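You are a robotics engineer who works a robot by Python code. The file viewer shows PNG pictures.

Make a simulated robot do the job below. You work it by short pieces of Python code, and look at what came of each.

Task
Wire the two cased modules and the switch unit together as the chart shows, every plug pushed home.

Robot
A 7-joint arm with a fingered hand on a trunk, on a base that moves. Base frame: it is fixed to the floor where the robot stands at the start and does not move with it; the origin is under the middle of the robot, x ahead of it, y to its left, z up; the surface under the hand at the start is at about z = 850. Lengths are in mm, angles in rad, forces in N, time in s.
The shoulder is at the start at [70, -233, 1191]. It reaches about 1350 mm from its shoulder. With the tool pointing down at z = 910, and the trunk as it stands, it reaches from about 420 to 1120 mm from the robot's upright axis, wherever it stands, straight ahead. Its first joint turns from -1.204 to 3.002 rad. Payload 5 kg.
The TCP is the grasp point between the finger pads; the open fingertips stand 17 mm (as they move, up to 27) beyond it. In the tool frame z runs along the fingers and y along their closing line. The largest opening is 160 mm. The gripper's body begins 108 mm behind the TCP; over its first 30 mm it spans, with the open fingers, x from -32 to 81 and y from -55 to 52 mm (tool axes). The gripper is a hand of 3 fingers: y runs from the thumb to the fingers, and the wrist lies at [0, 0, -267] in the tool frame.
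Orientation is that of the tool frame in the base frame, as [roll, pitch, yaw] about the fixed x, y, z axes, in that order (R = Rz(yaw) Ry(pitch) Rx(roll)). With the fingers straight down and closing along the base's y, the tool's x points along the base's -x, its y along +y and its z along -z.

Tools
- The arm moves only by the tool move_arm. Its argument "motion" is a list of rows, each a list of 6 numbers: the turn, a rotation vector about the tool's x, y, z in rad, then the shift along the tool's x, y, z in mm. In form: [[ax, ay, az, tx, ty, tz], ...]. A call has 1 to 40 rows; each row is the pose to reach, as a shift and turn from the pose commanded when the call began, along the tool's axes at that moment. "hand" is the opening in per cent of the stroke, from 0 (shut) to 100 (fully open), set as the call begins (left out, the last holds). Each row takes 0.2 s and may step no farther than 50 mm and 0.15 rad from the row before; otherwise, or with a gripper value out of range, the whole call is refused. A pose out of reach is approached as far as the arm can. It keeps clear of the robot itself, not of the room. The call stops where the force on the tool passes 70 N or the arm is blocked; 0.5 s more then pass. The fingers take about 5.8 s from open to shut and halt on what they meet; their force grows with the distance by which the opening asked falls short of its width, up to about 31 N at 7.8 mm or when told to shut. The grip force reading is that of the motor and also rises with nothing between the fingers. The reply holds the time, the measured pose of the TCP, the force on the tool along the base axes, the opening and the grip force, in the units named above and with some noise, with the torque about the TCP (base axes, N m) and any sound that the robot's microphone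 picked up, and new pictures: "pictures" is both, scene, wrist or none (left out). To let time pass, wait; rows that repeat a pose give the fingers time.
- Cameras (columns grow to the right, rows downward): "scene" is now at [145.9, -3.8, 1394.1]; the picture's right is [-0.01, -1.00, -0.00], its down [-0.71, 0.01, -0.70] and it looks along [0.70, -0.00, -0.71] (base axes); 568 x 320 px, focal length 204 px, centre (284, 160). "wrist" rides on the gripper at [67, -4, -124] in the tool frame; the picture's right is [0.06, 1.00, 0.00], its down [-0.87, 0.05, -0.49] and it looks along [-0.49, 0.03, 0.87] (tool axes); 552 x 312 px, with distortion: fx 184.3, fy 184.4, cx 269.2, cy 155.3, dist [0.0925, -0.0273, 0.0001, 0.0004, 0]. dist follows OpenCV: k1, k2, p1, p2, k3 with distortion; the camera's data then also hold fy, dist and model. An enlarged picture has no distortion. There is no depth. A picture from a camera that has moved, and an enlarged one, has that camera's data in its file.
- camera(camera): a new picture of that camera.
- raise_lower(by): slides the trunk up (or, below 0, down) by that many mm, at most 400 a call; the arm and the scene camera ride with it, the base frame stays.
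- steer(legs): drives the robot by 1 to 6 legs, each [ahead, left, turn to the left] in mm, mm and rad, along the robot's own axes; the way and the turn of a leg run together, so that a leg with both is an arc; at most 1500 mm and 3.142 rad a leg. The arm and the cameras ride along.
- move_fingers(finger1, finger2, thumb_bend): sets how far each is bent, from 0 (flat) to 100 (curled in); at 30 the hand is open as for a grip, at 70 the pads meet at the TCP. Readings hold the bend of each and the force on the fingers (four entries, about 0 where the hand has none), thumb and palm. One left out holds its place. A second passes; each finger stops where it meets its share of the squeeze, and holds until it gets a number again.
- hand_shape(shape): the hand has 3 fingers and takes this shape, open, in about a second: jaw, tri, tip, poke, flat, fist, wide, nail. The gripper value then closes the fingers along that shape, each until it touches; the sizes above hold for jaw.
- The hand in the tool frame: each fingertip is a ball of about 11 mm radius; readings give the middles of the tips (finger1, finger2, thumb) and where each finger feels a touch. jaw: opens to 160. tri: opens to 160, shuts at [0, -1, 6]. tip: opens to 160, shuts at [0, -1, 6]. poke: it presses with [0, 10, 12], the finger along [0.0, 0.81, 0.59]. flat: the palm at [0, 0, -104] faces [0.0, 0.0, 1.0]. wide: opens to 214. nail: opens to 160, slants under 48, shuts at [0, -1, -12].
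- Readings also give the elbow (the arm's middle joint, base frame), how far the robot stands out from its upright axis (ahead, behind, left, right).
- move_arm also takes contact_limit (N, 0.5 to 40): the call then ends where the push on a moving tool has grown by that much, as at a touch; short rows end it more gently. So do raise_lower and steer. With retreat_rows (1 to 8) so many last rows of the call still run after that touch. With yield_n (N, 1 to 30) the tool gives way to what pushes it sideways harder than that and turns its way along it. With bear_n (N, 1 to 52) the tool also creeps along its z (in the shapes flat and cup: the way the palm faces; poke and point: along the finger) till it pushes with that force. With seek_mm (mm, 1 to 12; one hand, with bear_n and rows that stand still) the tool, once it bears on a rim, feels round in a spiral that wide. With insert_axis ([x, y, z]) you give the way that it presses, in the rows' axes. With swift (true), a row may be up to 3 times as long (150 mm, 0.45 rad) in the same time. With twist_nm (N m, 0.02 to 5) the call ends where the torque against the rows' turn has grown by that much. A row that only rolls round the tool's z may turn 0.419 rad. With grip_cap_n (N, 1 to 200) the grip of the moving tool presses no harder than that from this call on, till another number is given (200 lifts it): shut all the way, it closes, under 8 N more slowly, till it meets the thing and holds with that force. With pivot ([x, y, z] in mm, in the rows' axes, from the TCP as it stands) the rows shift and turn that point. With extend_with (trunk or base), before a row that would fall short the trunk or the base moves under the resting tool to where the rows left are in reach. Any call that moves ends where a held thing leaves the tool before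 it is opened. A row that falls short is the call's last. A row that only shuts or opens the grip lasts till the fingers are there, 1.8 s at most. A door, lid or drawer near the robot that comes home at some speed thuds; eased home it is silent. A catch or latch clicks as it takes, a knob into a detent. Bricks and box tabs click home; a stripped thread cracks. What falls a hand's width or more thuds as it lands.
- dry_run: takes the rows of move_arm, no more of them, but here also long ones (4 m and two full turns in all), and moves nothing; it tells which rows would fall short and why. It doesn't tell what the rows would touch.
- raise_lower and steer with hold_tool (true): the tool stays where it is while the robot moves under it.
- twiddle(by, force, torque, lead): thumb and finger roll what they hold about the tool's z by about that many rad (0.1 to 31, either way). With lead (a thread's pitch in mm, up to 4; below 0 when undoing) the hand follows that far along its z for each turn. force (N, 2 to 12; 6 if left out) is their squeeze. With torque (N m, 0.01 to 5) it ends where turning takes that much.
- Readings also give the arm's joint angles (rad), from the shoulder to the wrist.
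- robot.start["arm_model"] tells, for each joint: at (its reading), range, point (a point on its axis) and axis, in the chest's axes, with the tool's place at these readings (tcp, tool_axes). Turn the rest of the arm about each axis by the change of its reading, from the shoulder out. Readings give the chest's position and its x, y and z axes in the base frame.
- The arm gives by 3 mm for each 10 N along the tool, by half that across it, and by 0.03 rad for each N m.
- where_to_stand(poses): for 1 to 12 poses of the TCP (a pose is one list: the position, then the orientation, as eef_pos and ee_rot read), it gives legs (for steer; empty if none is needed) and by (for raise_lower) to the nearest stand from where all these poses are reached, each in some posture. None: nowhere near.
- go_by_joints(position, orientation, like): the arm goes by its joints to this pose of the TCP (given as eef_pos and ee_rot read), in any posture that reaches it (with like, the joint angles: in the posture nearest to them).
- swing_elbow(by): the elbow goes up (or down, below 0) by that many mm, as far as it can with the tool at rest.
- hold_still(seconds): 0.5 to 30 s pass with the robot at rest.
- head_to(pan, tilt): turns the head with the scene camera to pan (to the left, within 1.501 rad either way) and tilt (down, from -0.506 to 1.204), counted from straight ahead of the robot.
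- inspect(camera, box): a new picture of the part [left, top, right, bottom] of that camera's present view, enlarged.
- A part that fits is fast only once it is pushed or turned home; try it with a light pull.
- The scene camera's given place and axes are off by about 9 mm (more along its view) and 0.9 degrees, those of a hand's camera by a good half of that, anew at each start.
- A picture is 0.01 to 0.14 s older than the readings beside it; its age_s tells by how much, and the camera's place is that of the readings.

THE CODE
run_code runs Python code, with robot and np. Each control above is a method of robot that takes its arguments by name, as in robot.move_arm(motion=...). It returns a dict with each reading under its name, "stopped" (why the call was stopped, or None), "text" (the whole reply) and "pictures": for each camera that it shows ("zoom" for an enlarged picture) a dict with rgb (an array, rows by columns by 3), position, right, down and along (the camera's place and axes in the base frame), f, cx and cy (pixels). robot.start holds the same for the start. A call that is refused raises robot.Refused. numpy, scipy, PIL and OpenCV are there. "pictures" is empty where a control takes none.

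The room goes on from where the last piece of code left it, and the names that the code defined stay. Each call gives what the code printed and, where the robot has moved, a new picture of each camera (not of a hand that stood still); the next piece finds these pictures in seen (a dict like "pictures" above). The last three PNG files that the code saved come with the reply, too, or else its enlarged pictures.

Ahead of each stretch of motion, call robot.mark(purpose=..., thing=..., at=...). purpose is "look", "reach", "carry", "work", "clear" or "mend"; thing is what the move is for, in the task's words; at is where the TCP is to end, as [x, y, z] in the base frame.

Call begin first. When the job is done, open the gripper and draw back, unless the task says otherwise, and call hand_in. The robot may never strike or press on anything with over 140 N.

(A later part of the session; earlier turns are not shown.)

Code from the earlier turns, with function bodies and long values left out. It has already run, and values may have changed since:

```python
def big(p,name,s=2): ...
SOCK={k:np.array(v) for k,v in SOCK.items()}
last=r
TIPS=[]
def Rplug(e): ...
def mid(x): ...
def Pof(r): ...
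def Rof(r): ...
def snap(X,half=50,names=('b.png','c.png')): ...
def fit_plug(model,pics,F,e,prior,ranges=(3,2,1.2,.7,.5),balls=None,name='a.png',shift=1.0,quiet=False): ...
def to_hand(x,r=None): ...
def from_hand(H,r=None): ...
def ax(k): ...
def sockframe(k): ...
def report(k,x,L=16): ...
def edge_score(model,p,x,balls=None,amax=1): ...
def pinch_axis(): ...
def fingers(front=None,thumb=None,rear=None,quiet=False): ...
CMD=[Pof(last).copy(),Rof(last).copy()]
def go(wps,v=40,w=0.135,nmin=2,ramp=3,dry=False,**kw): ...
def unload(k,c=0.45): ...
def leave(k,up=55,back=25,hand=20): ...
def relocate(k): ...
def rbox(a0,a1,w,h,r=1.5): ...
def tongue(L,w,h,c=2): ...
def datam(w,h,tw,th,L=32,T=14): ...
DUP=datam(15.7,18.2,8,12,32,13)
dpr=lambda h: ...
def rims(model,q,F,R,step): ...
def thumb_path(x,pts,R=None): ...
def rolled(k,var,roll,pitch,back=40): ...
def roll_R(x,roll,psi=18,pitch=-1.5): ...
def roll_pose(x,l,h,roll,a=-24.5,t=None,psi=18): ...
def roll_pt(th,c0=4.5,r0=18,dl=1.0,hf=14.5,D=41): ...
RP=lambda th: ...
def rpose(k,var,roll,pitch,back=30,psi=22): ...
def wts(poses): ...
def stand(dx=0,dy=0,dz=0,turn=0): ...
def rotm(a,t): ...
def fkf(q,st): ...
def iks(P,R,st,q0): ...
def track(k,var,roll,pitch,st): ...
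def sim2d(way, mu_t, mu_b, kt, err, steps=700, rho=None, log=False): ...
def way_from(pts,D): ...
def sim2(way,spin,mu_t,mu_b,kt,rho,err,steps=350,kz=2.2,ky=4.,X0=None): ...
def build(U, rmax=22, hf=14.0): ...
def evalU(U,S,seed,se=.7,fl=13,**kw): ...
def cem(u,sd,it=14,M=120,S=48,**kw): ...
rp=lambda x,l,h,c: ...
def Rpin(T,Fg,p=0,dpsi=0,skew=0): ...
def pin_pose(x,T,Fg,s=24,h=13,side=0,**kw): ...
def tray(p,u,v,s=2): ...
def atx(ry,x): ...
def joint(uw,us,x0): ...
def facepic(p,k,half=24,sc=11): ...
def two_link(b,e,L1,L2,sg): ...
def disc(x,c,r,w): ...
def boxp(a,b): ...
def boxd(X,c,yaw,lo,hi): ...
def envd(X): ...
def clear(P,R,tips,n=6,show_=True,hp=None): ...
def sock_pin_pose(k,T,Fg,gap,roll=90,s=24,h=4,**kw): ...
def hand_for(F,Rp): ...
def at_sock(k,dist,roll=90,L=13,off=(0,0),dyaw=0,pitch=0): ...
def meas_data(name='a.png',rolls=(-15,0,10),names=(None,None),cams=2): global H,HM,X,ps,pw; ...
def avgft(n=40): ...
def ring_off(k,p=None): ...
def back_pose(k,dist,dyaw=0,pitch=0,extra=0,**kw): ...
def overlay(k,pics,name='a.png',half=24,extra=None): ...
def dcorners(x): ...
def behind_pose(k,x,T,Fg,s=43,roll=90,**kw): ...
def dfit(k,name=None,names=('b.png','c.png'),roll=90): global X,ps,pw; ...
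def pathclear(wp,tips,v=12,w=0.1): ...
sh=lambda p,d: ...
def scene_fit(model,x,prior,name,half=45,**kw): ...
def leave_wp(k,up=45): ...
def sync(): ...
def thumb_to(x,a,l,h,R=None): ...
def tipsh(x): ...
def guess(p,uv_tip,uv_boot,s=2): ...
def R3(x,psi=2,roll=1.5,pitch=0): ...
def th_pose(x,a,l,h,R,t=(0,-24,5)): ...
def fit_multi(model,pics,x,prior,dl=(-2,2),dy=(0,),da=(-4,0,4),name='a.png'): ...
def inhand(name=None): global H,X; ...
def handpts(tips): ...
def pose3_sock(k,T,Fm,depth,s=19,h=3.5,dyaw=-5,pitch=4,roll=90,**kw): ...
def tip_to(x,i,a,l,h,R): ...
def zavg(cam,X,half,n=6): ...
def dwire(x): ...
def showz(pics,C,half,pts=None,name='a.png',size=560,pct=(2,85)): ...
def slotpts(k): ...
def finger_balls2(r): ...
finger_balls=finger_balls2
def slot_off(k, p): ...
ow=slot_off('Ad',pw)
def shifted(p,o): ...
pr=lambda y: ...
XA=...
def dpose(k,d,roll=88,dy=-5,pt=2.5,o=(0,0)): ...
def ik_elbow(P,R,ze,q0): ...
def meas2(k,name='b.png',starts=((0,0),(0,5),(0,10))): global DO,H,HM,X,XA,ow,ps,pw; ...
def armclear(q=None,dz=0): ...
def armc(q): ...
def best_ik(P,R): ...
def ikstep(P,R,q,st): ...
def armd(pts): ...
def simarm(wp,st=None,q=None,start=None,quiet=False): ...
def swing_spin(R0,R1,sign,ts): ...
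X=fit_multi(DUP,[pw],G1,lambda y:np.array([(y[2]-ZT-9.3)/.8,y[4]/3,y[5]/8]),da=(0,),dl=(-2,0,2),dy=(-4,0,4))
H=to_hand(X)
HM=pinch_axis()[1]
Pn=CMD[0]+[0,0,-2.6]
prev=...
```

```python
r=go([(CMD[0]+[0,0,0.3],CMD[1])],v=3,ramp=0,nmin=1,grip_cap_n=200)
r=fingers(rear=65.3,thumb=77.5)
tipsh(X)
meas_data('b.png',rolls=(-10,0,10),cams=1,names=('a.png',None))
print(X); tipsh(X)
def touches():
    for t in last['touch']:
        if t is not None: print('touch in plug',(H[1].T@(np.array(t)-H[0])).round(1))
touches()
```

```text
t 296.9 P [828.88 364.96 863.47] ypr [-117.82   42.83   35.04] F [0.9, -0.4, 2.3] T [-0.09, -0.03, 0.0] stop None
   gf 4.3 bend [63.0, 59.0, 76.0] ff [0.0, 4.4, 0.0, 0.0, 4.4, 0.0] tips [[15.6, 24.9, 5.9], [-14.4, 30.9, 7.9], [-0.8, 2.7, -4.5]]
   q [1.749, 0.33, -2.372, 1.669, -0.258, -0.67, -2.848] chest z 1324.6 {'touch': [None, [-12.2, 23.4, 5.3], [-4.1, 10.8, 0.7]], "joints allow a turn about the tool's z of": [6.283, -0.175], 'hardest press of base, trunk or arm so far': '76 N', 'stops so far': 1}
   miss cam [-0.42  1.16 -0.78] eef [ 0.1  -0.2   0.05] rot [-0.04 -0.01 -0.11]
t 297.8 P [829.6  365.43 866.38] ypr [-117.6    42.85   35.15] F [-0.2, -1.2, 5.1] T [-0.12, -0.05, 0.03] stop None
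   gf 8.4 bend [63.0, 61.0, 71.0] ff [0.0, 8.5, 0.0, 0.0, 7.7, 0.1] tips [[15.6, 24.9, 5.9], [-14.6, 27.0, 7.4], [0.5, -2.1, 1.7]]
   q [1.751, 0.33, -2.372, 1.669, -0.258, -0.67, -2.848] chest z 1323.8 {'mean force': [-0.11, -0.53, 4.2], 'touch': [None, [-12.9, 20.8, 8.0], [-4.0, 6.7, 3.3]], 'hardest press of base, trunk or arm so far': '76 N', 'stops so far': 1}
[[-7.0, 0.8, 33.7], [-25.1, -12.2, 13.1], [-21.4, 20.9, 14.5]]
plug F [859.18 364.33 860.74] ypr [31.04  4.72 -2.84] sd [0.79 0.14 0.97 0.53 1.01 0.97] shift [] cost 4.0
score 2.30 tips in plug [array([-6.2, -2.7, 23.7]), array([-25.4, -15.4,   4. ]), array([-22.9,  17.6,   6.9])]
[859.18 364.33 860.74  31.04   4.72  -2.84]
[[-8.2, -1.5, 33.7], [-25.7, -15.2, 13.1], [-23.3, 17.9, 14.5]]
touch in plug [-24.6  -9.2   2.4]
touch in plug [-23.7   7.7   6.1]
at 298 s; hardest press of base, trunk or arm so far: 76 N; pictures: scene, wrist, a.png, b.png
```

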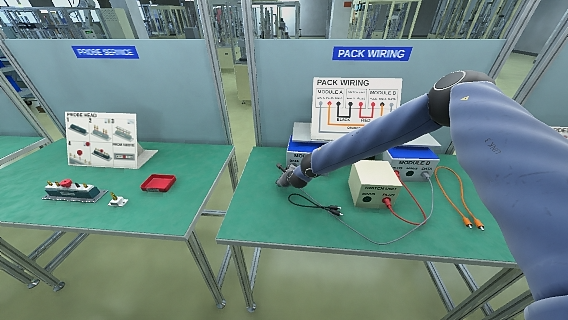

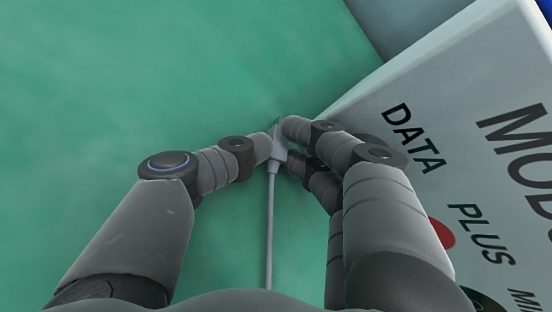

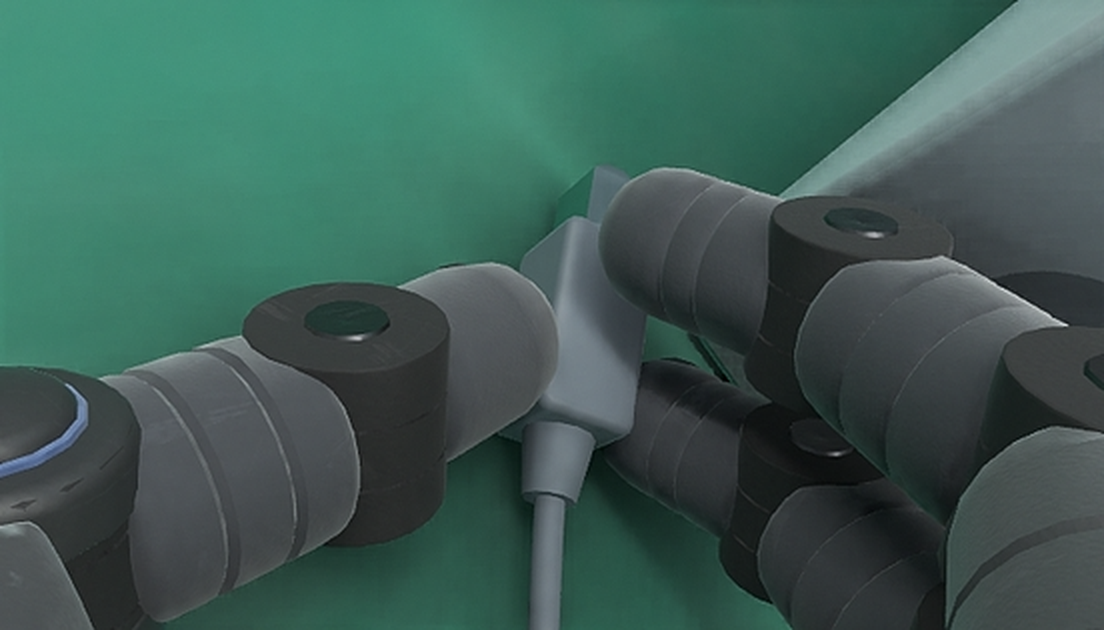

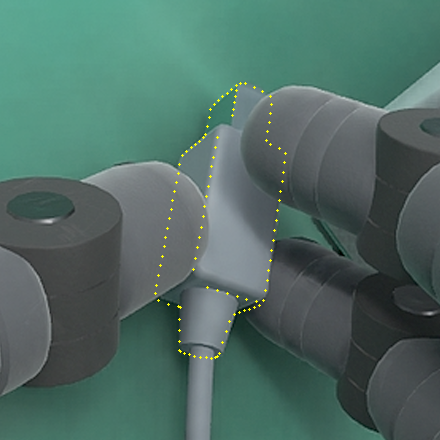

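```python
sync(); DO=np.zeros(3)
x=X.copy()
def pl(F,e): return hand_for(F,Rplug(e))
w1=pl(x[:3]+[-6,0,14],x[3:])
w2=pl([840,340,893],[10,3,8])
w3=at_sock('Ad',20,roll=35,dyaw=0,pitch=2)
w4=at_sock('Ad',14,roll=65,dyaw=-3,pitch=2)
w5=at_sock('Ad',8,roll=88,dyaw=-4,pitch=2)
w6=at_sock('Ad',-6.5,roll=88,dyaw=-4,pitch=2)
T=last['fingertips']
for w in (w1,w2,w3,w4,w5,w6):
    print(w[0].round(1)); clear(*w,T,4)
wp=[w1,w2,w3,w4,w5,w6]
pathclear(wp,T); 
for n in range(2,7): q=simarm(wp[:n]); armclear(q)
go(wp,dry=True)
```

```text
[823.6 365.4 880.4]
    [(15.0, 'f2nail', 'bench'), (15.1, 'thj1', 'bench'), (15.5, 'f1j1', 'A'), (16.8, 'f1tip', 'A')]
[813.1 349.9 902.3]
    [(23.2, 'f1nail', 'A'), (25.3, 'f1tip', 'A'), (27.4, 'f1j1', 'A'), (30.5, 'f2nail', 'bench')]
[809.8 325.7 919.7]
    [(26.8, 'f1nail', 'A'), (30.1, 'f1tip', 'A'), (35.8, 'f2nail', 'bench'), (36.9, 'f1j1', 'A')]
[814.6 317.8 921.6]
    [(21.4, 'f1nail', 'A'), (22.2, 'f2j1', 'bench'), (24.8, 'f1tip', 'A'), (28.1, 'f2j2', 'bench')]
[819.3 310.8 919.8]
    [(6.0, 'f2j2', 'bench'), (7.7, 'f2prox', 'bench'), (11.5, 'f2j1', 'bench'), (15.5, 'f1nail', 'A')]
[833.6 308.7 919.8]
    [(1.0, 'f1nail', 'A'), (4.5, 'f1tip', 'A'), (6.0, 'f2j2', 'bench'), (7.7, 'f2prox', 'bench')]
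   min clearance (1.0, 'f1nail', 'A') at 21 of 22 end (1.0, 'f1nail', 'A')
    sim q [ 1.72  0.35 -2.17  1.69 -0.68 -0.73 -2.35] worst (145, 'link', 'bench') end (173, 'link', 'bench') margin (0.23, 7) err 0.0 elbow [ 453.  -30. 1384.] j5 [ 596.  306. 1164.]
    arm [(184.1, 'j6', 'bench'), (189.1, 'link', 'bench'), (228.6, 'j6', 'A'), (233.6, 'link', 'A')] [[453.0, -30.0, 1384.0], [596.0, 306.0, 1164.0], [611.0, 334.0, 1075.0]]
    sim q [ 1.64  0.51 -2.03  1.76 -0.57 -0.76 -2.04] worst (144, 'link', 'bench') end (183, 'link', 'bench') margin (0.22, 7) err 0.0 elbow [ 424. -110. 1343.] j5 [ 588.  241. 1165.]
    arm [(194.0, 'j6', 'bench'), (199.0, 'link', 'bench'), (208.2, 'fore', 'S'), (217.1, 'j6', 'S')] [[424.0, -110.0, 1343.0], [588.0, 241.0, 1165.0], [604.0, 289.0, 1085.0]]
    sim q [ 1.5   0.67 -2.05  1.78  0.08 -0.65 -2.18] worst (73, 'fore', 'S') end (73, 'fore', 'S') margin (0.23, 7) err 0.0 elbow [ 376. -188. 1276.] j5 [ 558.  137. 1069.]
    arm [(92.0, 'fore', 'S'), (94.0, 'j5', 'S'), (102.0, 'link', 'S'), (132.6, 'j6', 'S')] [[376.0, -188.0, 1276.0], [558.0, 137.0, 1069.0], [594.0, 216.0, 1031.0]]
    sim q [ 1.34  0.7  -2.02  1.7   0.51 -0.46 -2.18] worst (38, 'fore', 'S') end (38, 'fore', 'S') margin (0.23, 7) err 0.0 elbow [ 352. -202. 1205.] j5 [539. 101. 971.]
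    arm [(57.2, 'fore', 'S'), (59.2, 'j5', 'S'), (66.7, 'link', 'S'), (73.1, 'j6', 'bench')] [[352.0, -202.0, 1205.0], [539.0, 101.0, 971.0], [592.0, 179.0, 964.0]]
    sim q [ 1.34  0.69 -2.02  1.67  0.5  -0.44 -2.16] worst (26, 'fore', 'S') end (26, 'fore', 'S') margin (0.22, 7) err 0.0 elbow [ 356. -197. 1206.] j5 [552. 100. 972.]
    arm [(45.2, 'fore', 'S'), (47.2, 'j5', 'S'), (55.2, 'link', 'S'), (73.1, 'j6', 'bench')] [[356.0, -197.0, 1206.0], [552.0, 100.0, 972.0], [606.0, 177.0, 964.0]]
18 every row is in reach
at 298 s; hardest press of base, trunk or arm so far: 76 N; pictures: scene, wrist
```

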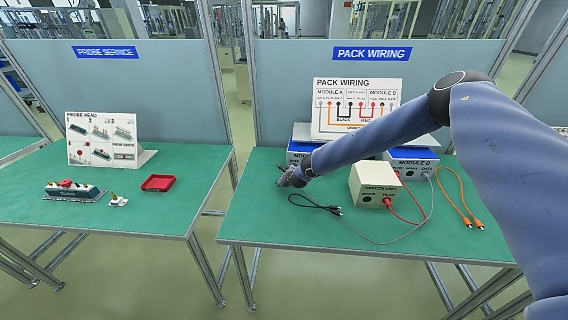

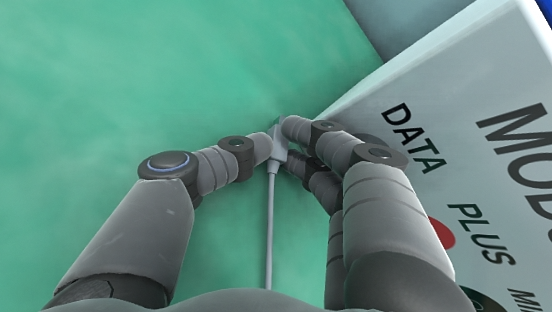

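```python
w3=at_sock('Ad',18,roll=50,dyaw=-2,pitch=2)
robot.mark(purpose='carry',thing='grey data plug',at=[float(v) for v in w3[0]])
r=go([w1,w2,w3],v=12,w=0.08)
armclear()
meas_data('b.png',rolls=(-15,0,10),cams=2,names=('a.png','c.png'))
print(X); touches(); report('Ad',X,13)
```

```text
t 302.3 P [811.6  320.54 917.48] ypr [147.15  44.71 -41.68] F [0.2, 0.0, 0.9] T [0.0, -0.03, 0.03] stop None
   gf 7.7 bend [63.0, 61.0, 71.0] ff [0.1, 7.8, 0.0, 0.1, 7.7, 0.0] tips [[15.6, 24.9, 5.9], [-14.6, 27.0, 7.4], [-0.1, -2.9, 2.2]]
   q [1.581, 0.609, -2.04, 1.794, -0.237, -0.74, -2.117] chest z 1324.0 {'touch': [None, [-11.9, 19.9, 6.9], [-3.3, 5.9, 3.3]], "joints allow a turn about the tool's z of": [6.283, -1.222], 'hardest press of base, trunk or arm so far': '76 N', 'stops so far': 1}
   miss cam [ 0.22 -1.75 -3.78] eef [-1.28 -0.6  -3.65] rot [ 0.5  -0.12  0.14]
    arm [(144.9, 'fore', 'S'), (147.4, 'j5', 'S'), (155.4, 'link', 'S'), (167.8, 'j6', 'bench')] [[403.0, -162.0, 1308.0], [574.0, 179.0, 1119.0], [597.0, 248.0, 1059.0]]
plug F [836.53 313.51 898.32] ypr [-12.66   1.    56.29] sd [0.45 0.37 0.69 0.55 0.84 1.01] shift [-0.57  0.16] cost 4.6
score 2.26 tips in plug [array([-6.4,  1. , 26.2]), array([-25.5, -14.5,   8.4]), array([-24.5,  19.1,   6.9])]
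[836.53 313.51 898.32 -12.66   1.    56.29]
touch in plug [-25.2  -7.    7.1]
touch in plug [-24.4   9.8   8.2]
  tip [-16.57  -1.13  -6.48] face [-29.53  -0.12  -6.71] dyaw -4.4 pitch 1.0 roll 56.3
at 302 s; hardest press of base, trunk or arm so far: 76 N; pictures: scene, wrist, a.png, c.png, b.png
```

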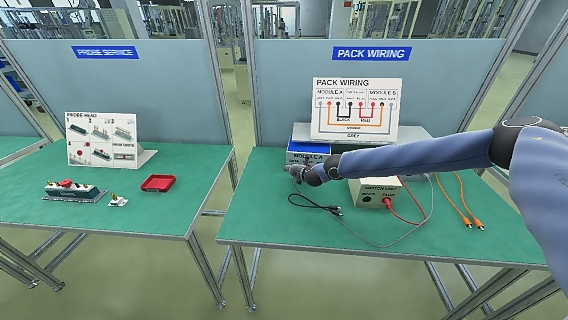

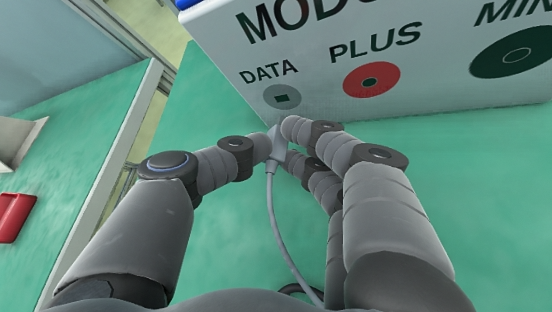

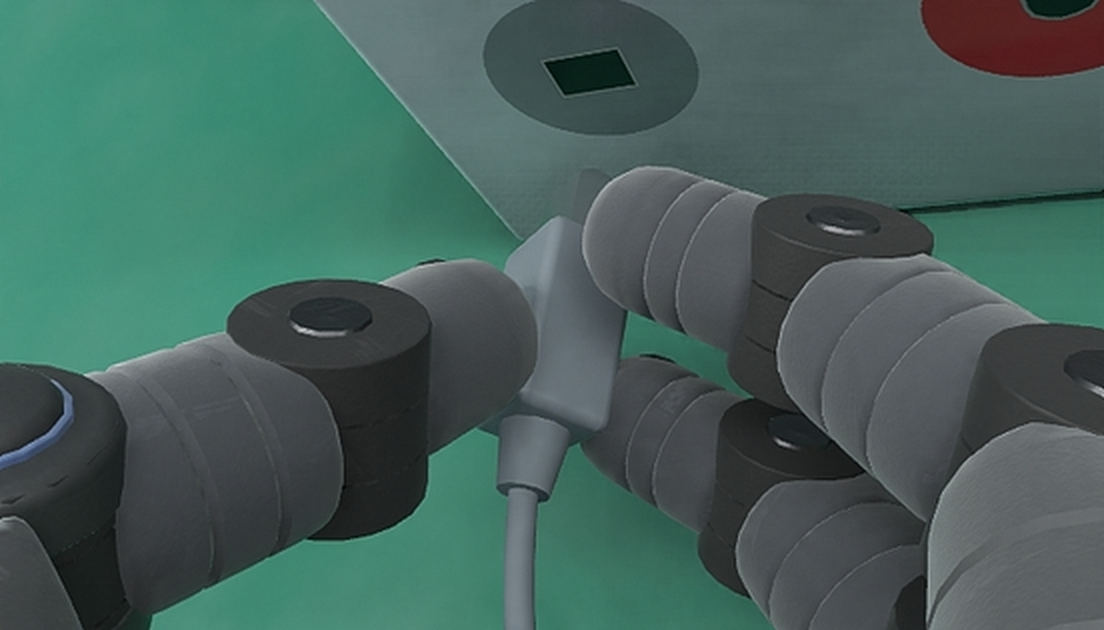

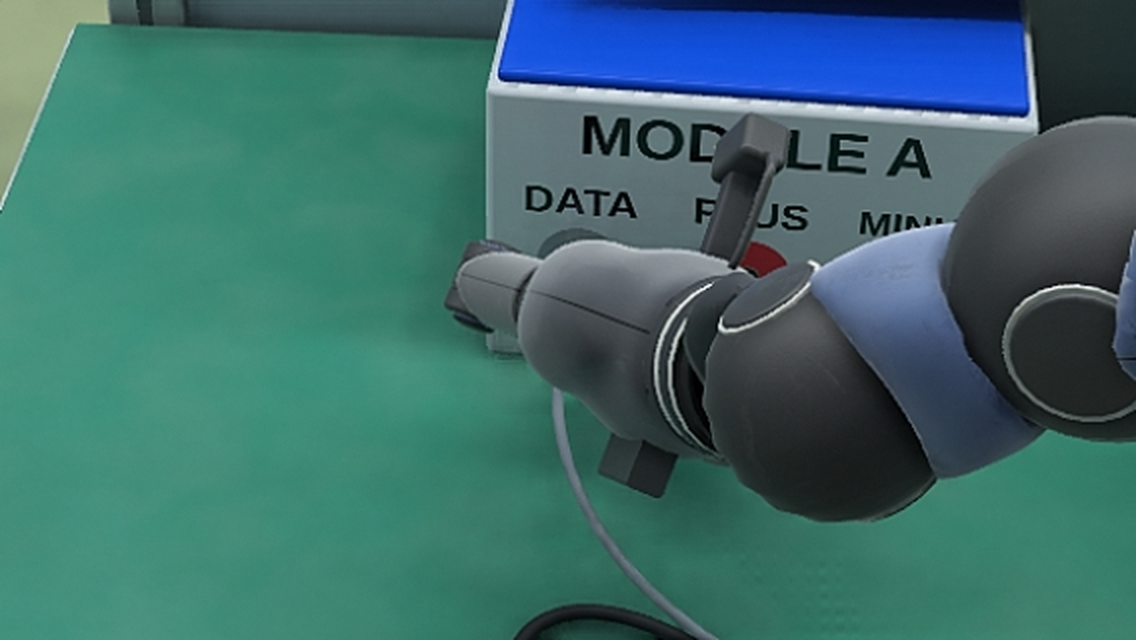

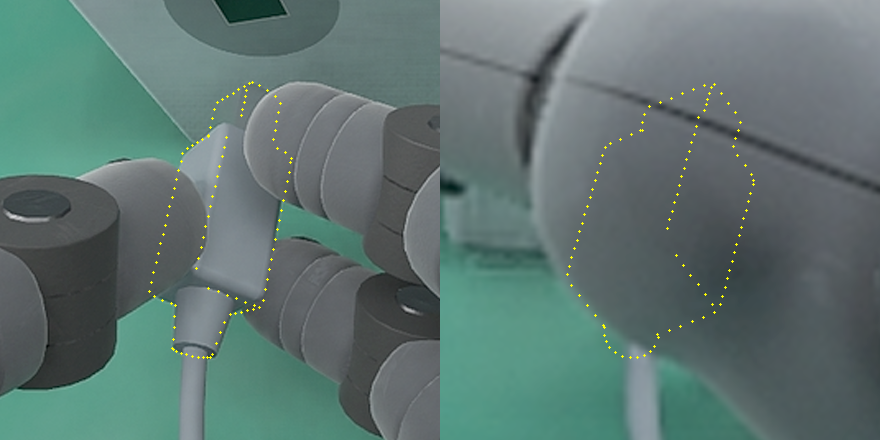

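```python
C=mid(X); pw=zavg('wrist',C+np.array([8,0,0]),40); big(pw,'a.png')
```

```text
at 302 s; hardest press of base, trunk or arm so far: 76 N; pictures: a.png
```

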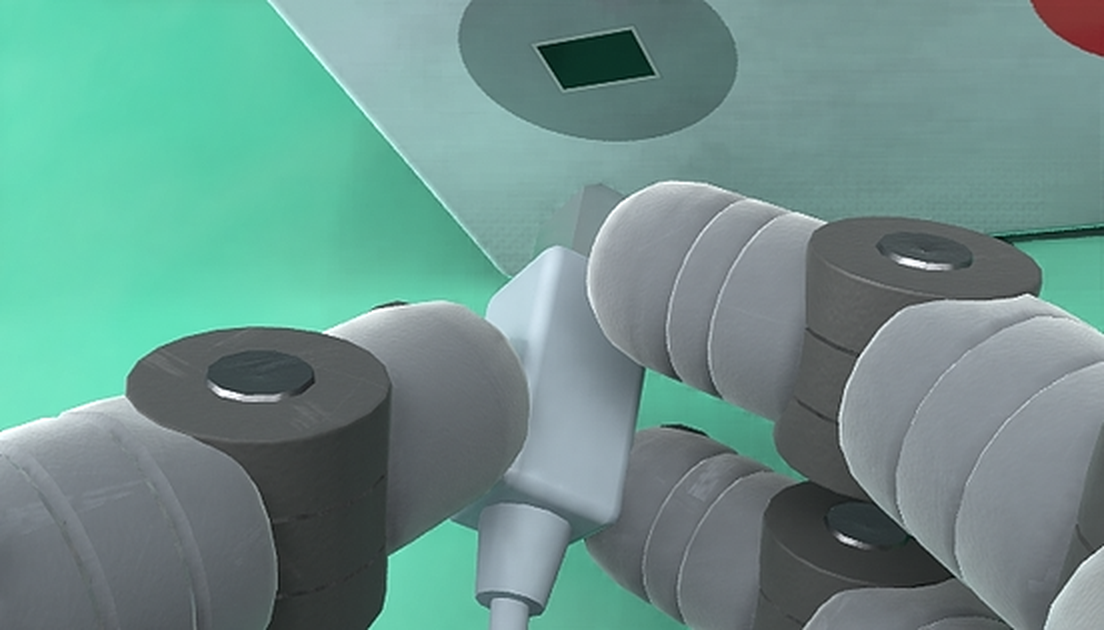

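```python
M0=np.array([-24.15,0.9,5.2])
def meas1(k,name='b.png',starts=((0,0,0),(0,0,-6),(0,0,6),(3,3,0),(-3,-3,0)),sp=0.9,rel=True):
    global X,H,HM,ow,DO,pw,XA
    m=pinch_axis()[1]; mw=Pof(last)+Rof(last)@m
    X=from_hand((m-H[1]@M0,H[1])); C=X[:3]-Rplug(X[3:])[:,0]*6
    pw=zavg('wrist',C,42); x0=X.copy()
    pr=lambda y:np.r_[(Rplug(y[3:]).T@(mw-y[:3])-M0)/np.array([1.5,0.6,1.5])/sp,(y[3:5]-x0[3:5])/6,(y[5]-x0[5])/12]; B=finger_balls(last); res=[]
    for d in starts:
        e=x0[3:]+d; x=fit_plug(DUP,[pw],mw-Rplug(e)@M0,e,pr,ranges=(2,1.5,1.2,.7,.5,.5),balls=B,name=None,quiet=True); res.append((edge_score(DUP,pw,x,B),x))
    res.sort(key=lambda a:-a[0]); 
    for s,x in res[:3]: print('   %.2f'%s,x.round(1))
    X=res[0][1]; H=to_hand(X); HM=m
    ow=slot_off(k,pw) if rel else np.zeros(3); XA=np.r_[X[:3]-ow,X[3:]]; report(k,XA,13); DO=sockframe(k).T@ow
    print([(H[1].T@(np.array(t)-H[0])).round(1).tolist() for t in last['fingertips']]); showz([shifted(pw,ow)],C-ow,38,np.vstack([dwire(XA),slotpts(k)]),name,900,pct=(1,99))
meas1('Ad'); touches()
```

```text
2.63 [836.2 313.4 899.1 -10.3  -2.4  51.1]
   1.86 [835.2 313.1 900.1 -10.8  -0.3  51.2]
   1.85 [835.2 313.1 900.1 -10.9  -0.3  51.3]
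  socket seen off by [ 0.74 -1.08 -0.28] wrist q 0.69 n 90
  tip [-17.65   0.33  -6.23] face [-30.63   0.79  -5.68] dyaw -2.0 pitch -2.4 roll 51.1
[[-7.8, -2.0, 25.1], [-25.2, -16.1, 4.7], [-25.0, 17.5, 6.2]]
touch in plug [-25.1  -8.5   4.1]
touch in plug [-24.8   8.1   6.8]
at 302 s; hardest press of base, trunk or arm so far: 76 N; pictures: b.png
```

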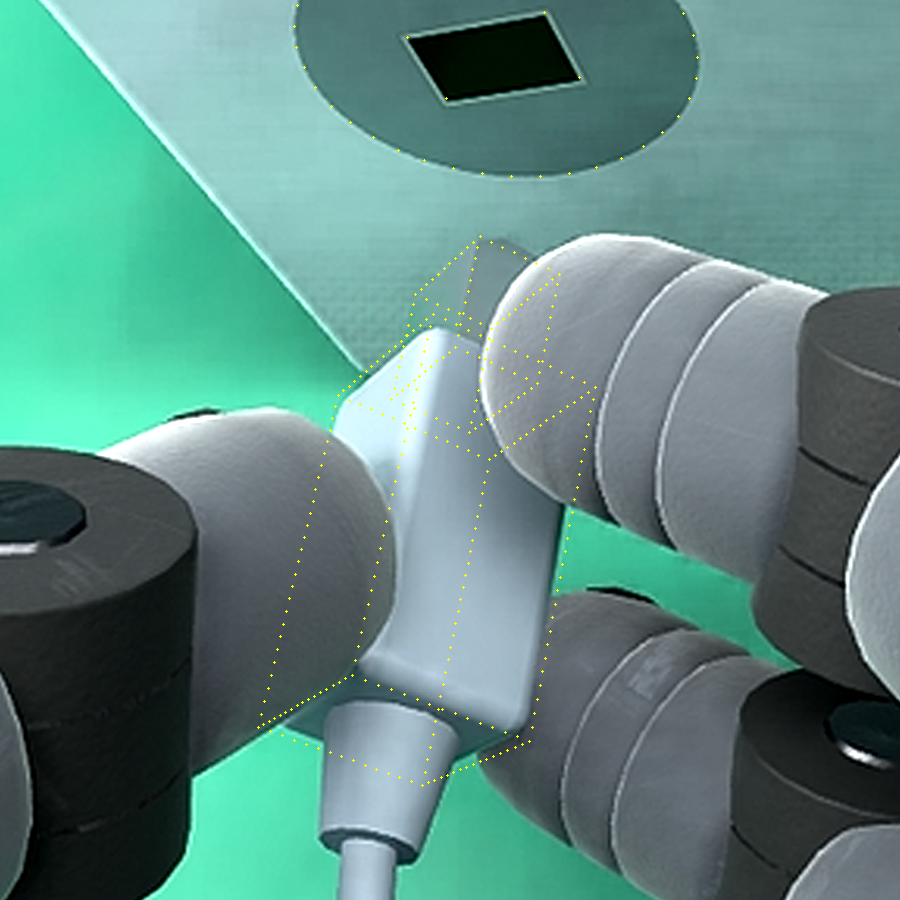

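```python
sync(); T=last['fingertips']
wa=dpose('Ad',11,roll=70,dy=-3,pt=0,o=(0,1.5)); wb=dpose('Ad',6,roll=87,dy=-4,pt=0,o=(0,1.0))
res=pathclear([wa,wb],T); q=simarm([wa,wb]); armclear(q)
clear(*dpose('Ad',-6,roll=88,dy=-4,pt=0),T)
if min(a[0] for a in res)>4:
    robot.mark(purpose='carry',thing='grey data plug',at=[float(v) for v in wb[0]])
    r=go([wa,wb],v=8,w=0.05,contact_limit=8)
    armclear(); meas1('Ad'); touches(); clear(Pof(last),Rof(last),last['fingertips'])
```

```text
min clearance (7.4, 'f2j2', 'bench') at 6 of 7 end (7.4, 'f2j2', 'bench')
    sim q [ 1.35  0.69 -2.04  1.71  0.54 -0.53 -2.22] worst (45, 'fore', 'S') end (47, 'fore', 'S') margin (0.5, 3) err 0.0 elbow [ 358. -196. 1206.] j5 [535. 111. 969.]
    arm [(65.5, 'fore', 'S'), (67.5, 'j5', 'S'), (72.6, 'fore', 'bench'), (73.5, 'j6', 'bench')] [[358.0, -196.0, 1206.0], [535.0, 111.0, 969.0], [586.0, 189.0, 965.0]]
    [(2.4, 'f1nail', 'A'), (5.5, 'f2j2', 'bench'), (5.9, 'f1tip', 'A'), (7.4, 'f2prox', 'bench'), (11.5, 'f2j1', 'bench'), (14.2, 'f1j1', 'A')]
t 305.8 P [819.74 308.79 921.49] ypr [121.72  25.69 -79.56] F [0.6, 0.2, 0.4] T [-0.02, 0.02, 0.01] stop None
   gf 7.7 bend [63.0, 61.0, 71.0] ff [0.1, 7.9, 0.0, 0.0, 7.6, 0.1] tips [[15.6, 24.9, 5.9], [-14.6, 27.0, 7.4], [-0.1, -2.9, 2.2]]
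   q [1.353, 0.691, -2.044, 1.723, 0.546, -0.543, -2.231] chest z 1325.2 {'touch': [None, [-12.3, 20.5, 7.7], [-4.4, 6.3, 3.3]], "joints allow a turn about the tool's z of": [6.283, -1.047], 'hardest press of base, trunk or arm so far': '76 N', 'stops so far': 1}
   miss cam [-0.72 -1.02  0.14] eef [ 0.54 -0.61  2.25] rot [-0.13 -0.03 -0.02]
    arm [(64.8, 'fore', 'S'), (66.8, 'j5', 'S'), (72.2, 'fore', 'bench'), (73.6, 'j6', 'bench')] [[362.0, -200.0, 1205.0], [535.0, 109.0, 969.0], [586.0, 189.0, 965.0]]
   2.88 [847.1 311.8 905.8 -10.6  -0.3  87.1]
   2.87 [847.1 311.8 905.8 -10.5  -0.4  87.2]
   2.85 [847.1 311.9 905.7 -10.5  -0.5  87. ]
  socket seen off by [ 0.53 -0.61 -0.72] wrist q 0.87 n 53
  tip [-6.41 -0.27  1.38] face [-19.4    0.26   1.45] dyaw -2.3 pitch -0.3 roll 87.1
[[-8.4, -1.9, 25.6], [-25.2, -16.1, 4.7], [-25.2, 17.5, 6.1]]
touch in plug [-24.6  -9.4   3.6]
touch in plug [-25.5   7.3   6.1]
    [(7.6, 'f2j2', 'bench'), (9.6, 'f2prox', 'bench'), (13.1, 'f2j1', 'bench'), (15.0, 'f1nail', 'A'), (18.4, 'f1tip', 'A'), (20.0, 'f1j2', 'bench')]
at 306 s; hardest press of base, trunk or arm so far: 76 N; pictures: scene, wrist, b.png
```

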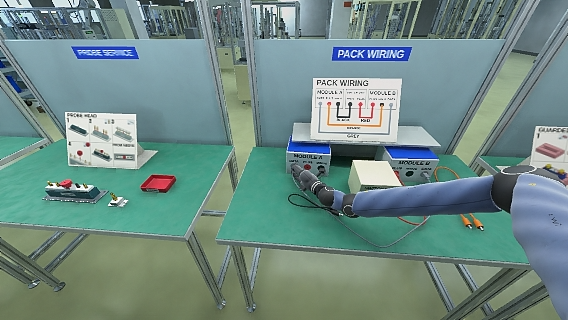

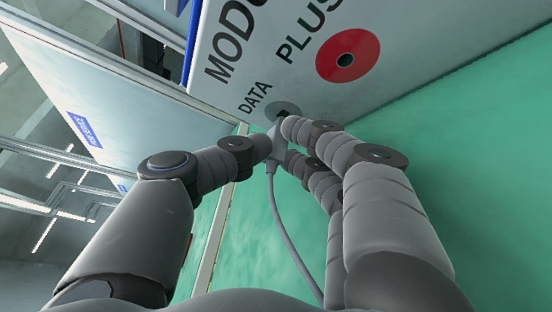

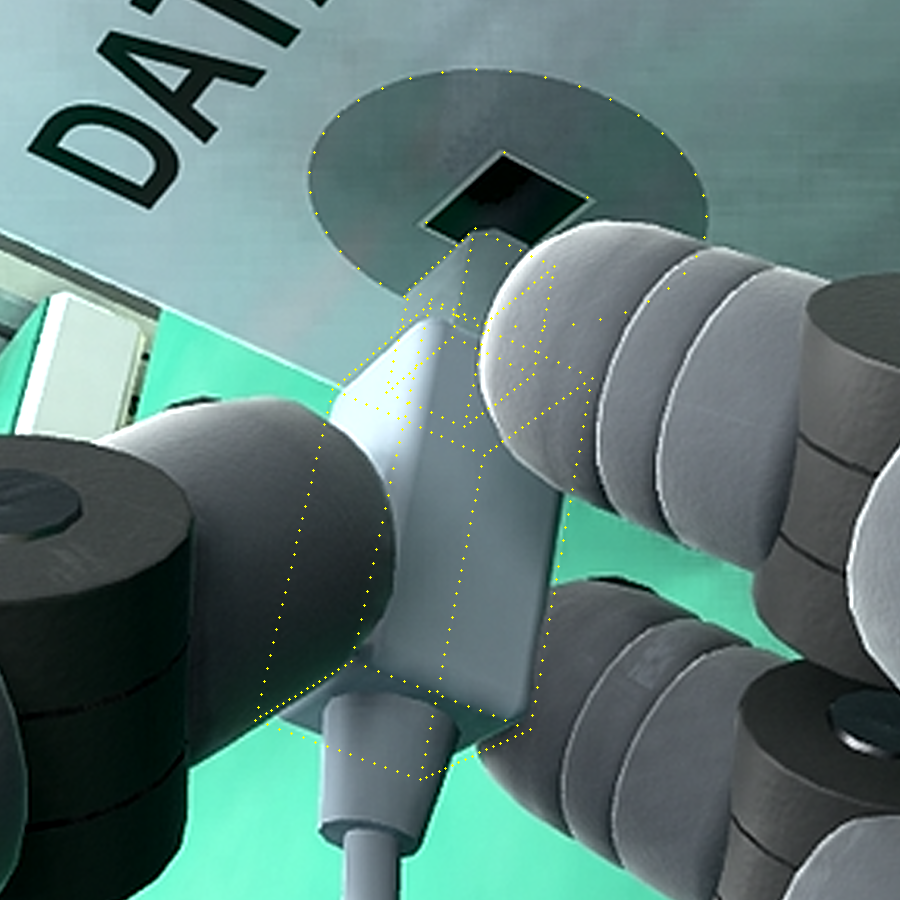

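```python
sync(); T=last['fingertips']
wa=dpose('Ad',2,roll=88.5,dy=-2.5,pt=0,o=(0,-0.1)); wb=dpose('Ad',-6.5,roll=88.5,dy=-2.5,pt=0,o=(0,-0.1))
res=pathclear([wa,wb],T)
robot.mark(purpose='work',thing='grey data plug',at=[float(v) for v in wb[0]])
r=go([wa,wb],v=1.5,w=0.02,ramp=1,contact_limit=4)
meas1('Ad'); touches(); clear(Pof(last),Rof(last),last['fingertips'])
```

```text
min clearance (2.2, 'f1nail', 'A') at 1 of 2 end (2.2, 'f1nail', 'A')
t 307.9 P [826.19 309.74 919.73] ypr [121.06  24.68 -80.64] F [0.5, -0.4, -0.4] T [-0.01, 0.01, 0.04] stop stopped in row 8: the force on the tool changed by as much as was asked; the commanded pose now lies on the row's line, as far along as the tool got
   gf 8.3 bend [63.0, 62.0, 71.0] ff [0.1, 8.3, 0.0, 0.0, 8.0, 0.0] tips [[15.6, 24.9, 5.9], [-14.6, 27.0, 7.4], [-0.1, -2.9, 2.2]]
   q [1.337, 0.684, -2.033, 1.7, 0.564, -0.527, -2.22] chest z 1325.2 {'touch': [None, [-12.3, 20.2, 7.4], [-4.0, 5.6, 3.1]], "joints allow a turn about the tool's z of": [6.283, -1.047], 'hardest press of base, trunk or arm so far': '76 N', 'stops so far': 1, 'stopped in row 8': "the force on the tool changed by as much as was asked; the commanded pose now lies on the row's line, as far along as the tool got"}
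   miss cam [-6.18  2.93  0.14] eef [-6.87  2.99  0.81] rot [ 0.09  0.25 -0.05]
   3.00 [853.5 313.2 904.2 -10.6  -0.2  88.7]
   2.98 [853.5 313.2 904.2 -10.6  -0.3  88.7]
   2.91 [853.6 313.2 904.2 -10.6  -0.4  88.6]
  socket seen off by [ 0.53 -0.18  0.2 ] wrist q 0.88 n 47
  tip [-0.23  1.6  -1.05] face [-13.22   2.14  -1.  ] dyaw -2.4 pitch -0.2 roll 88.7
[[-8.4, -1.8, 25.7], [-25.1, -16.1, 4.9], [-25.1, 17.5, 6.2]]
touch in plug [-24.7  -9.    3.8]
touch in plug [-25.4   8.1   6.3]
    [(4.8, 'f2j2', 'bench'), (6.7, 'f2prox', 'bench'), (8.8, 'f1nail', 'A'), (10.9, 'f2j1', 'bench'), (12.2, 'f1tip', 'A'), (16.7, 'f1j2', 'bench')]
at 308 s; hardest press of base, trunk or arm so far: 76 N; pictures: scene, wrist, b.png
```

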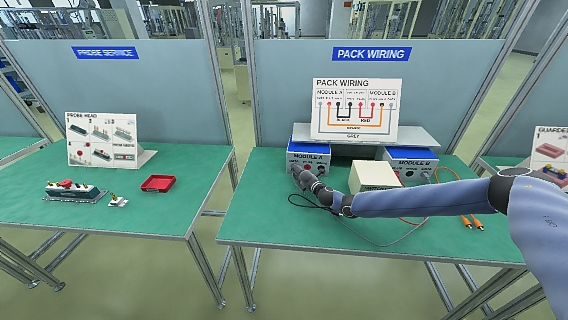

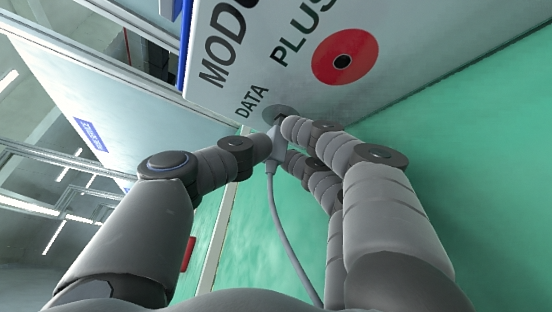

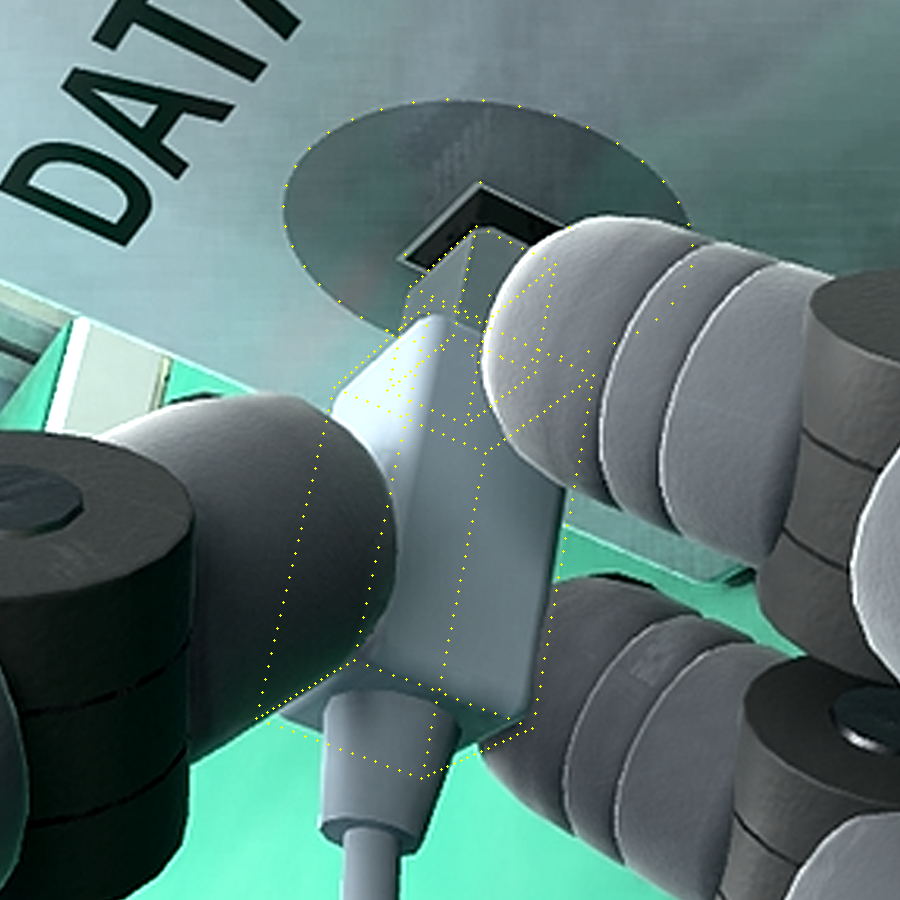

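```python
sync(); SF=sockframe('Ad')
Pn=CMD[0]+SF@np.array([-0.3,-1.9,0.9])
r=go([(Pn,CMD[1])],v=1.5,w=0.02,ramp=0,contact_limit=4)
meas1('Ad')
```

```text
t 308.8 P [825.86 308.05 920.22] ypr [120.96  24.66 -80.68] F [0.5, 0.0, -0.7] T [-0.01, 0.03, 0.01] stop None
   gf 7.9 bend [63.0, 62.0, 71.0] ff [0.1, 8.1, 0.0, 0.0, 7.9, 0.0] tips [[15.6, 24.9, 5.9], [-14.6, 27.0, 7.4], [-0.1, -2.9, 2.2]]
   q [1.339, 0.688, -2.033, 1.703, 0.565, -0.527, -2.222] chest z 1325.2 {'touch': [None, [-12.1, 19.8, 7.1], [-3.6, 6.0, 3.4]], "joints allow a turn about the tool's z of": [6.283, -1.047], 'hardest press of base, trunk or arm so far': '76 N', 'stops so far': 1}
   miss cam [ 0.24  0.15 -0.41] eef [-1.52  0.5  -0.53] rot [ 0.03 -0.02 -0.09]
   2.95 [853.4 311.5 904.6 -10.9  -0.6  88.6]
   2.95 [853.3 311.5 904.7 -10.7  -0.5  88.7]
   2.28 [852.7 310.5 904.8 -11.   -0.1  92.6]
  socket seen off by [ 0.78 -0.43 -0.07] wrist q 0.88 n 47
  tip [-0.37  0.07 -0.44] face [-13.36   0.69  -0.31] dyaw -2.7 pitch -0.6 roll 88.6
[[-8.4, -1.8, 25.8], [-25.1, -16.2, 5.0], [-25.3, 17.4, 6.4]]
at 309 s; hardest press of base, trunk or arm so far: 76 N; pictures: scene, wrist, b.png
```

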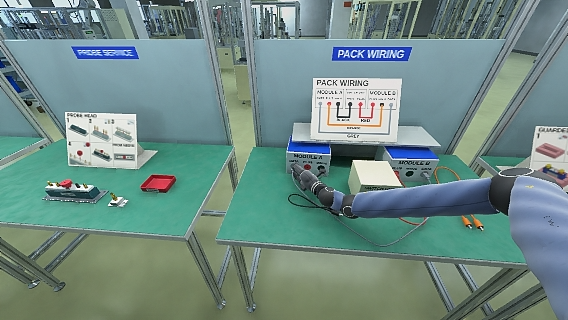

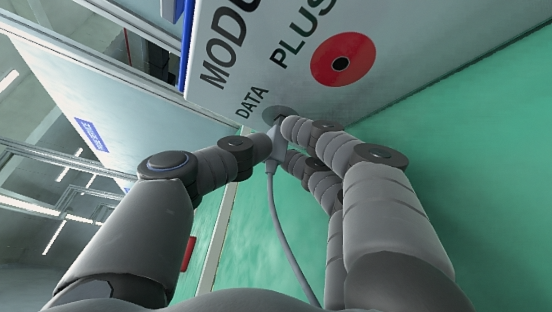

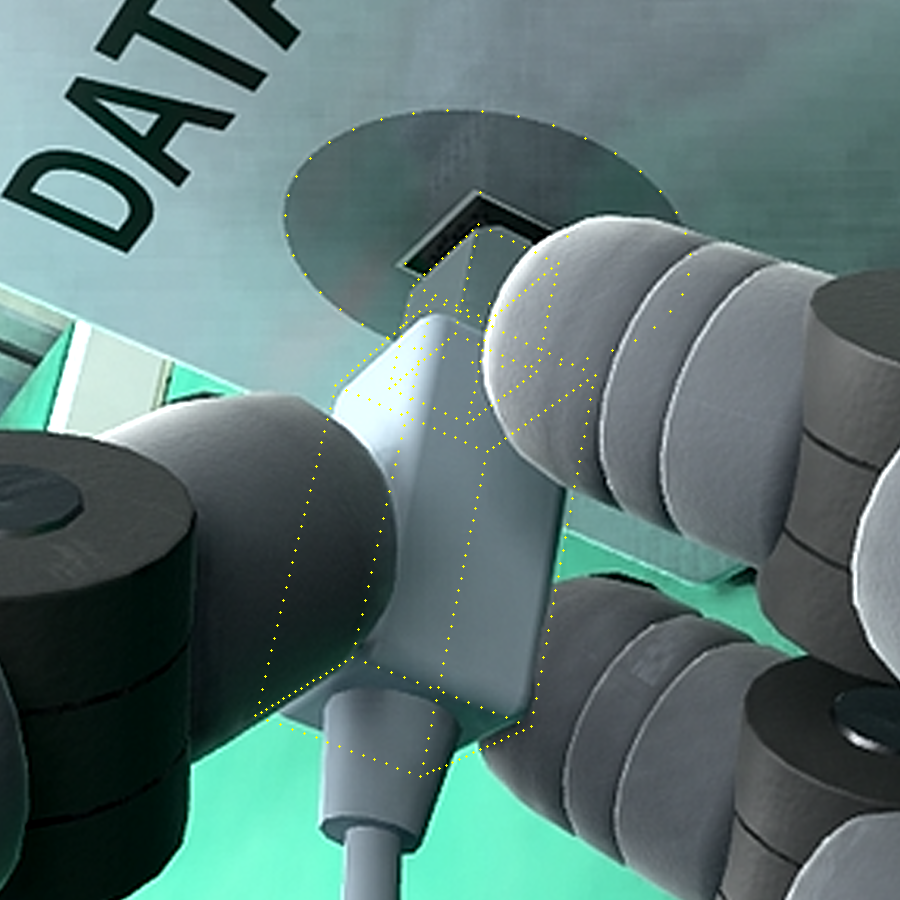

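```python
Pn=CMD[0]+SF@np.array([7.8,-0.9,0.7])
r=go([(Pn,CMD[1])],v=1.3,w=0.02,ramp=0,contact_limit=5)
meas1('Ad'); clear(Pof(last),Rof(last),last['fingertips'])
```

```text
t 310.7 P [832.16 306.64 922.6 ] ypr [121.06  24.59 -80.58] F [-3.1, 0.6, -0.1] T [0.05, 0.06, 0.04] stop None
   gf 8.6 bend [63.0, 62.0, 71.0] ff [0.0, 8.7, 0.1, 0.1, 8.0, 0.1] tips [[15.6, 24.9, 5.9], [-14.6, 27.0, 7.4], [-0.1, -2.9, 2.2]]
   q [1.34, 0.684, -2.028, 1.688, 0.55, -0.517, -2.208] chest z 1325.2 {'touch': [None, [-11.8, 20.4, 6.7], [-3.6, 6.2, 2.7]], "joints allow a turn about the tool's z of": [6.283, -1.047], 'hardest press of base, trunk or arm so far': '76 N', 'stops so far': 1}
   miss cam [-0.93  0.68  1.38] eef [-1.1  -1.57  0.88] rot [ 0.04  0.09 -0.01]
   2.42 [858.6 307.8 907.4 -16.5   1.9  84. ]
   2.41 [858.2 308.4 907.5 -14.6   1.6  86.4]
   2.35 [858.3 308.3 907.5 -14.9   1.7  86.1]
  socket seen off by [0.54 0.23 1.14] wrist q 0.88 n 36
  tip [ 5.41 -4.71  1.63] face [-7.45 -2.84  1.2 ] dyaw -8.3 pitch 1.9 roll 84.0
[[-5.6, -3.8, 23.8], [-24.8, -15.8, 3.7], [-23.4, 17.5, 7.8]]
    [(2.4, 'f1nail', 'A'), (5.9, 'f1tip', 'A'), (7.7, 'f2j2', 'bench'), (9.6, 'f2prox', 'bench'), (13.8, 'f2j1', 'bench'), (14.3, 'f1j1', 'A')]
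at 311 s; hardest press of base, trunk or arm so far: 76 N; pictures: scene, wrist, b.png
```

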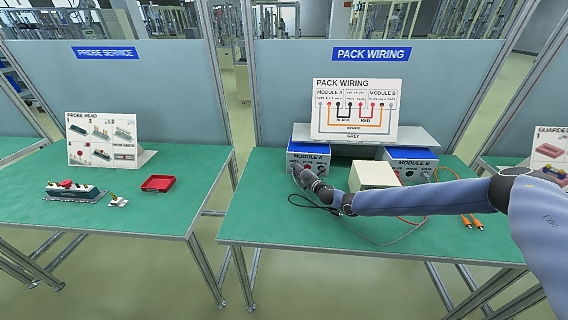

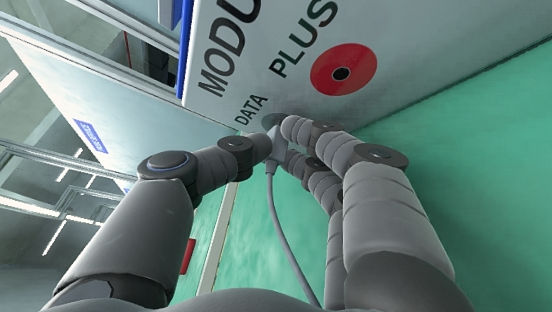

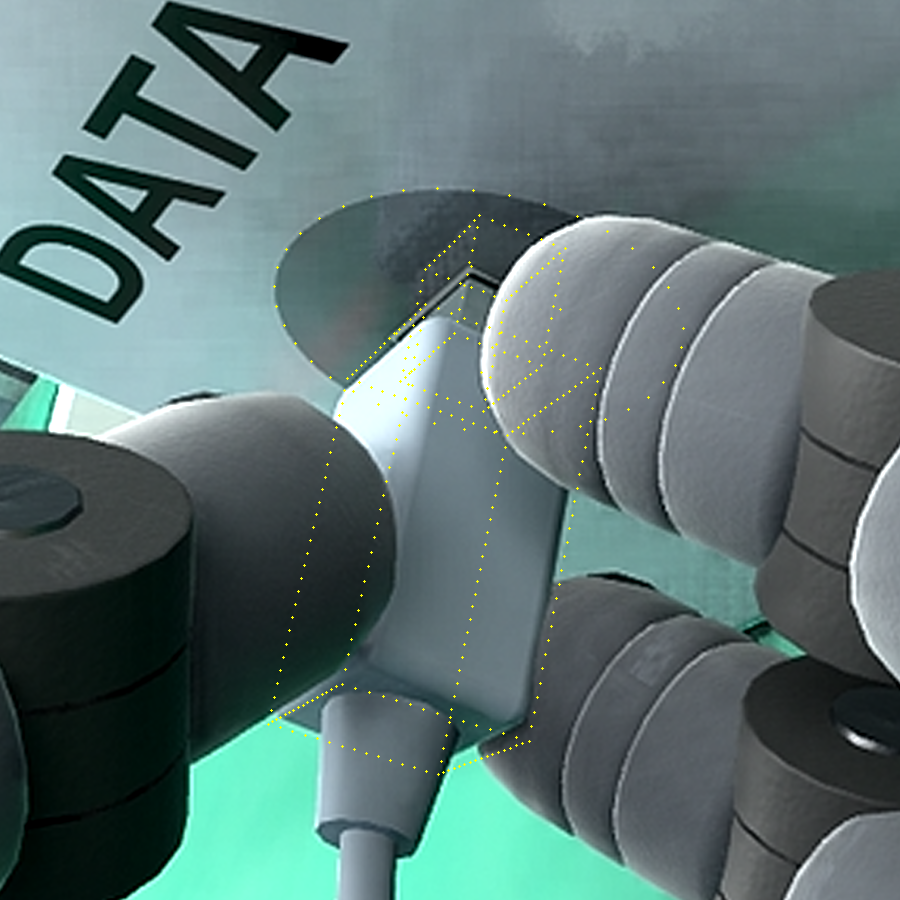

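```python
X=np.array([859.7,310.1,907.0,-10.9,-0.6,88.6]); H=to_hand(X)
Pn=CMD[0]+SF@np.array([1.8,-0.1,-0.3])
r=go([(Pn,CMD[1])],v=0.9,w=0.02,ramp=0,contact_limit=3.5)
pw=zavg('wrist',SOCK['Ad']-ax('Ad')*15,42); big(pw,'a.png')
```

```text
t 311.4 P [832.28 305.79 922.49] ypr [121.09  24.56 -80.56] F [-3.7, 1.2, -0.9] T [-0.01, 0.03, 0.02] stop None
   gf 9.4 bend [63.0, 62.0, 71.0] ff [0.1, 8.8, 0.1, 0.1, 8.3, 0.0] tips [[15.6, 24.9, 5.9], [-14.6, 27.0, 7.4], [-0.1, -2.9, 2.2]]
   q [1.34, 0.686, -2.028, 1.688, 0.548, -0.515, -2.206] chest z 1325.3 {'touch': [None, [-11.7, 20.4, 6.9], [-3.5, 6.0, 3.3]], "joints allow a turn about the tool's z of": [6.283, -1.047], 'hardest press of base, trunk or arm so far': '76 N', 'stops so far': 1}
   miss cam [-2.58  0.18  1.57] eef [-1.86 -0.41  1.58] rot [0.06 0.13 0.02]
at 311 s; hardest press of base, trunk or arm so far: 76 N; pictures: scene, wrist, a.png
```

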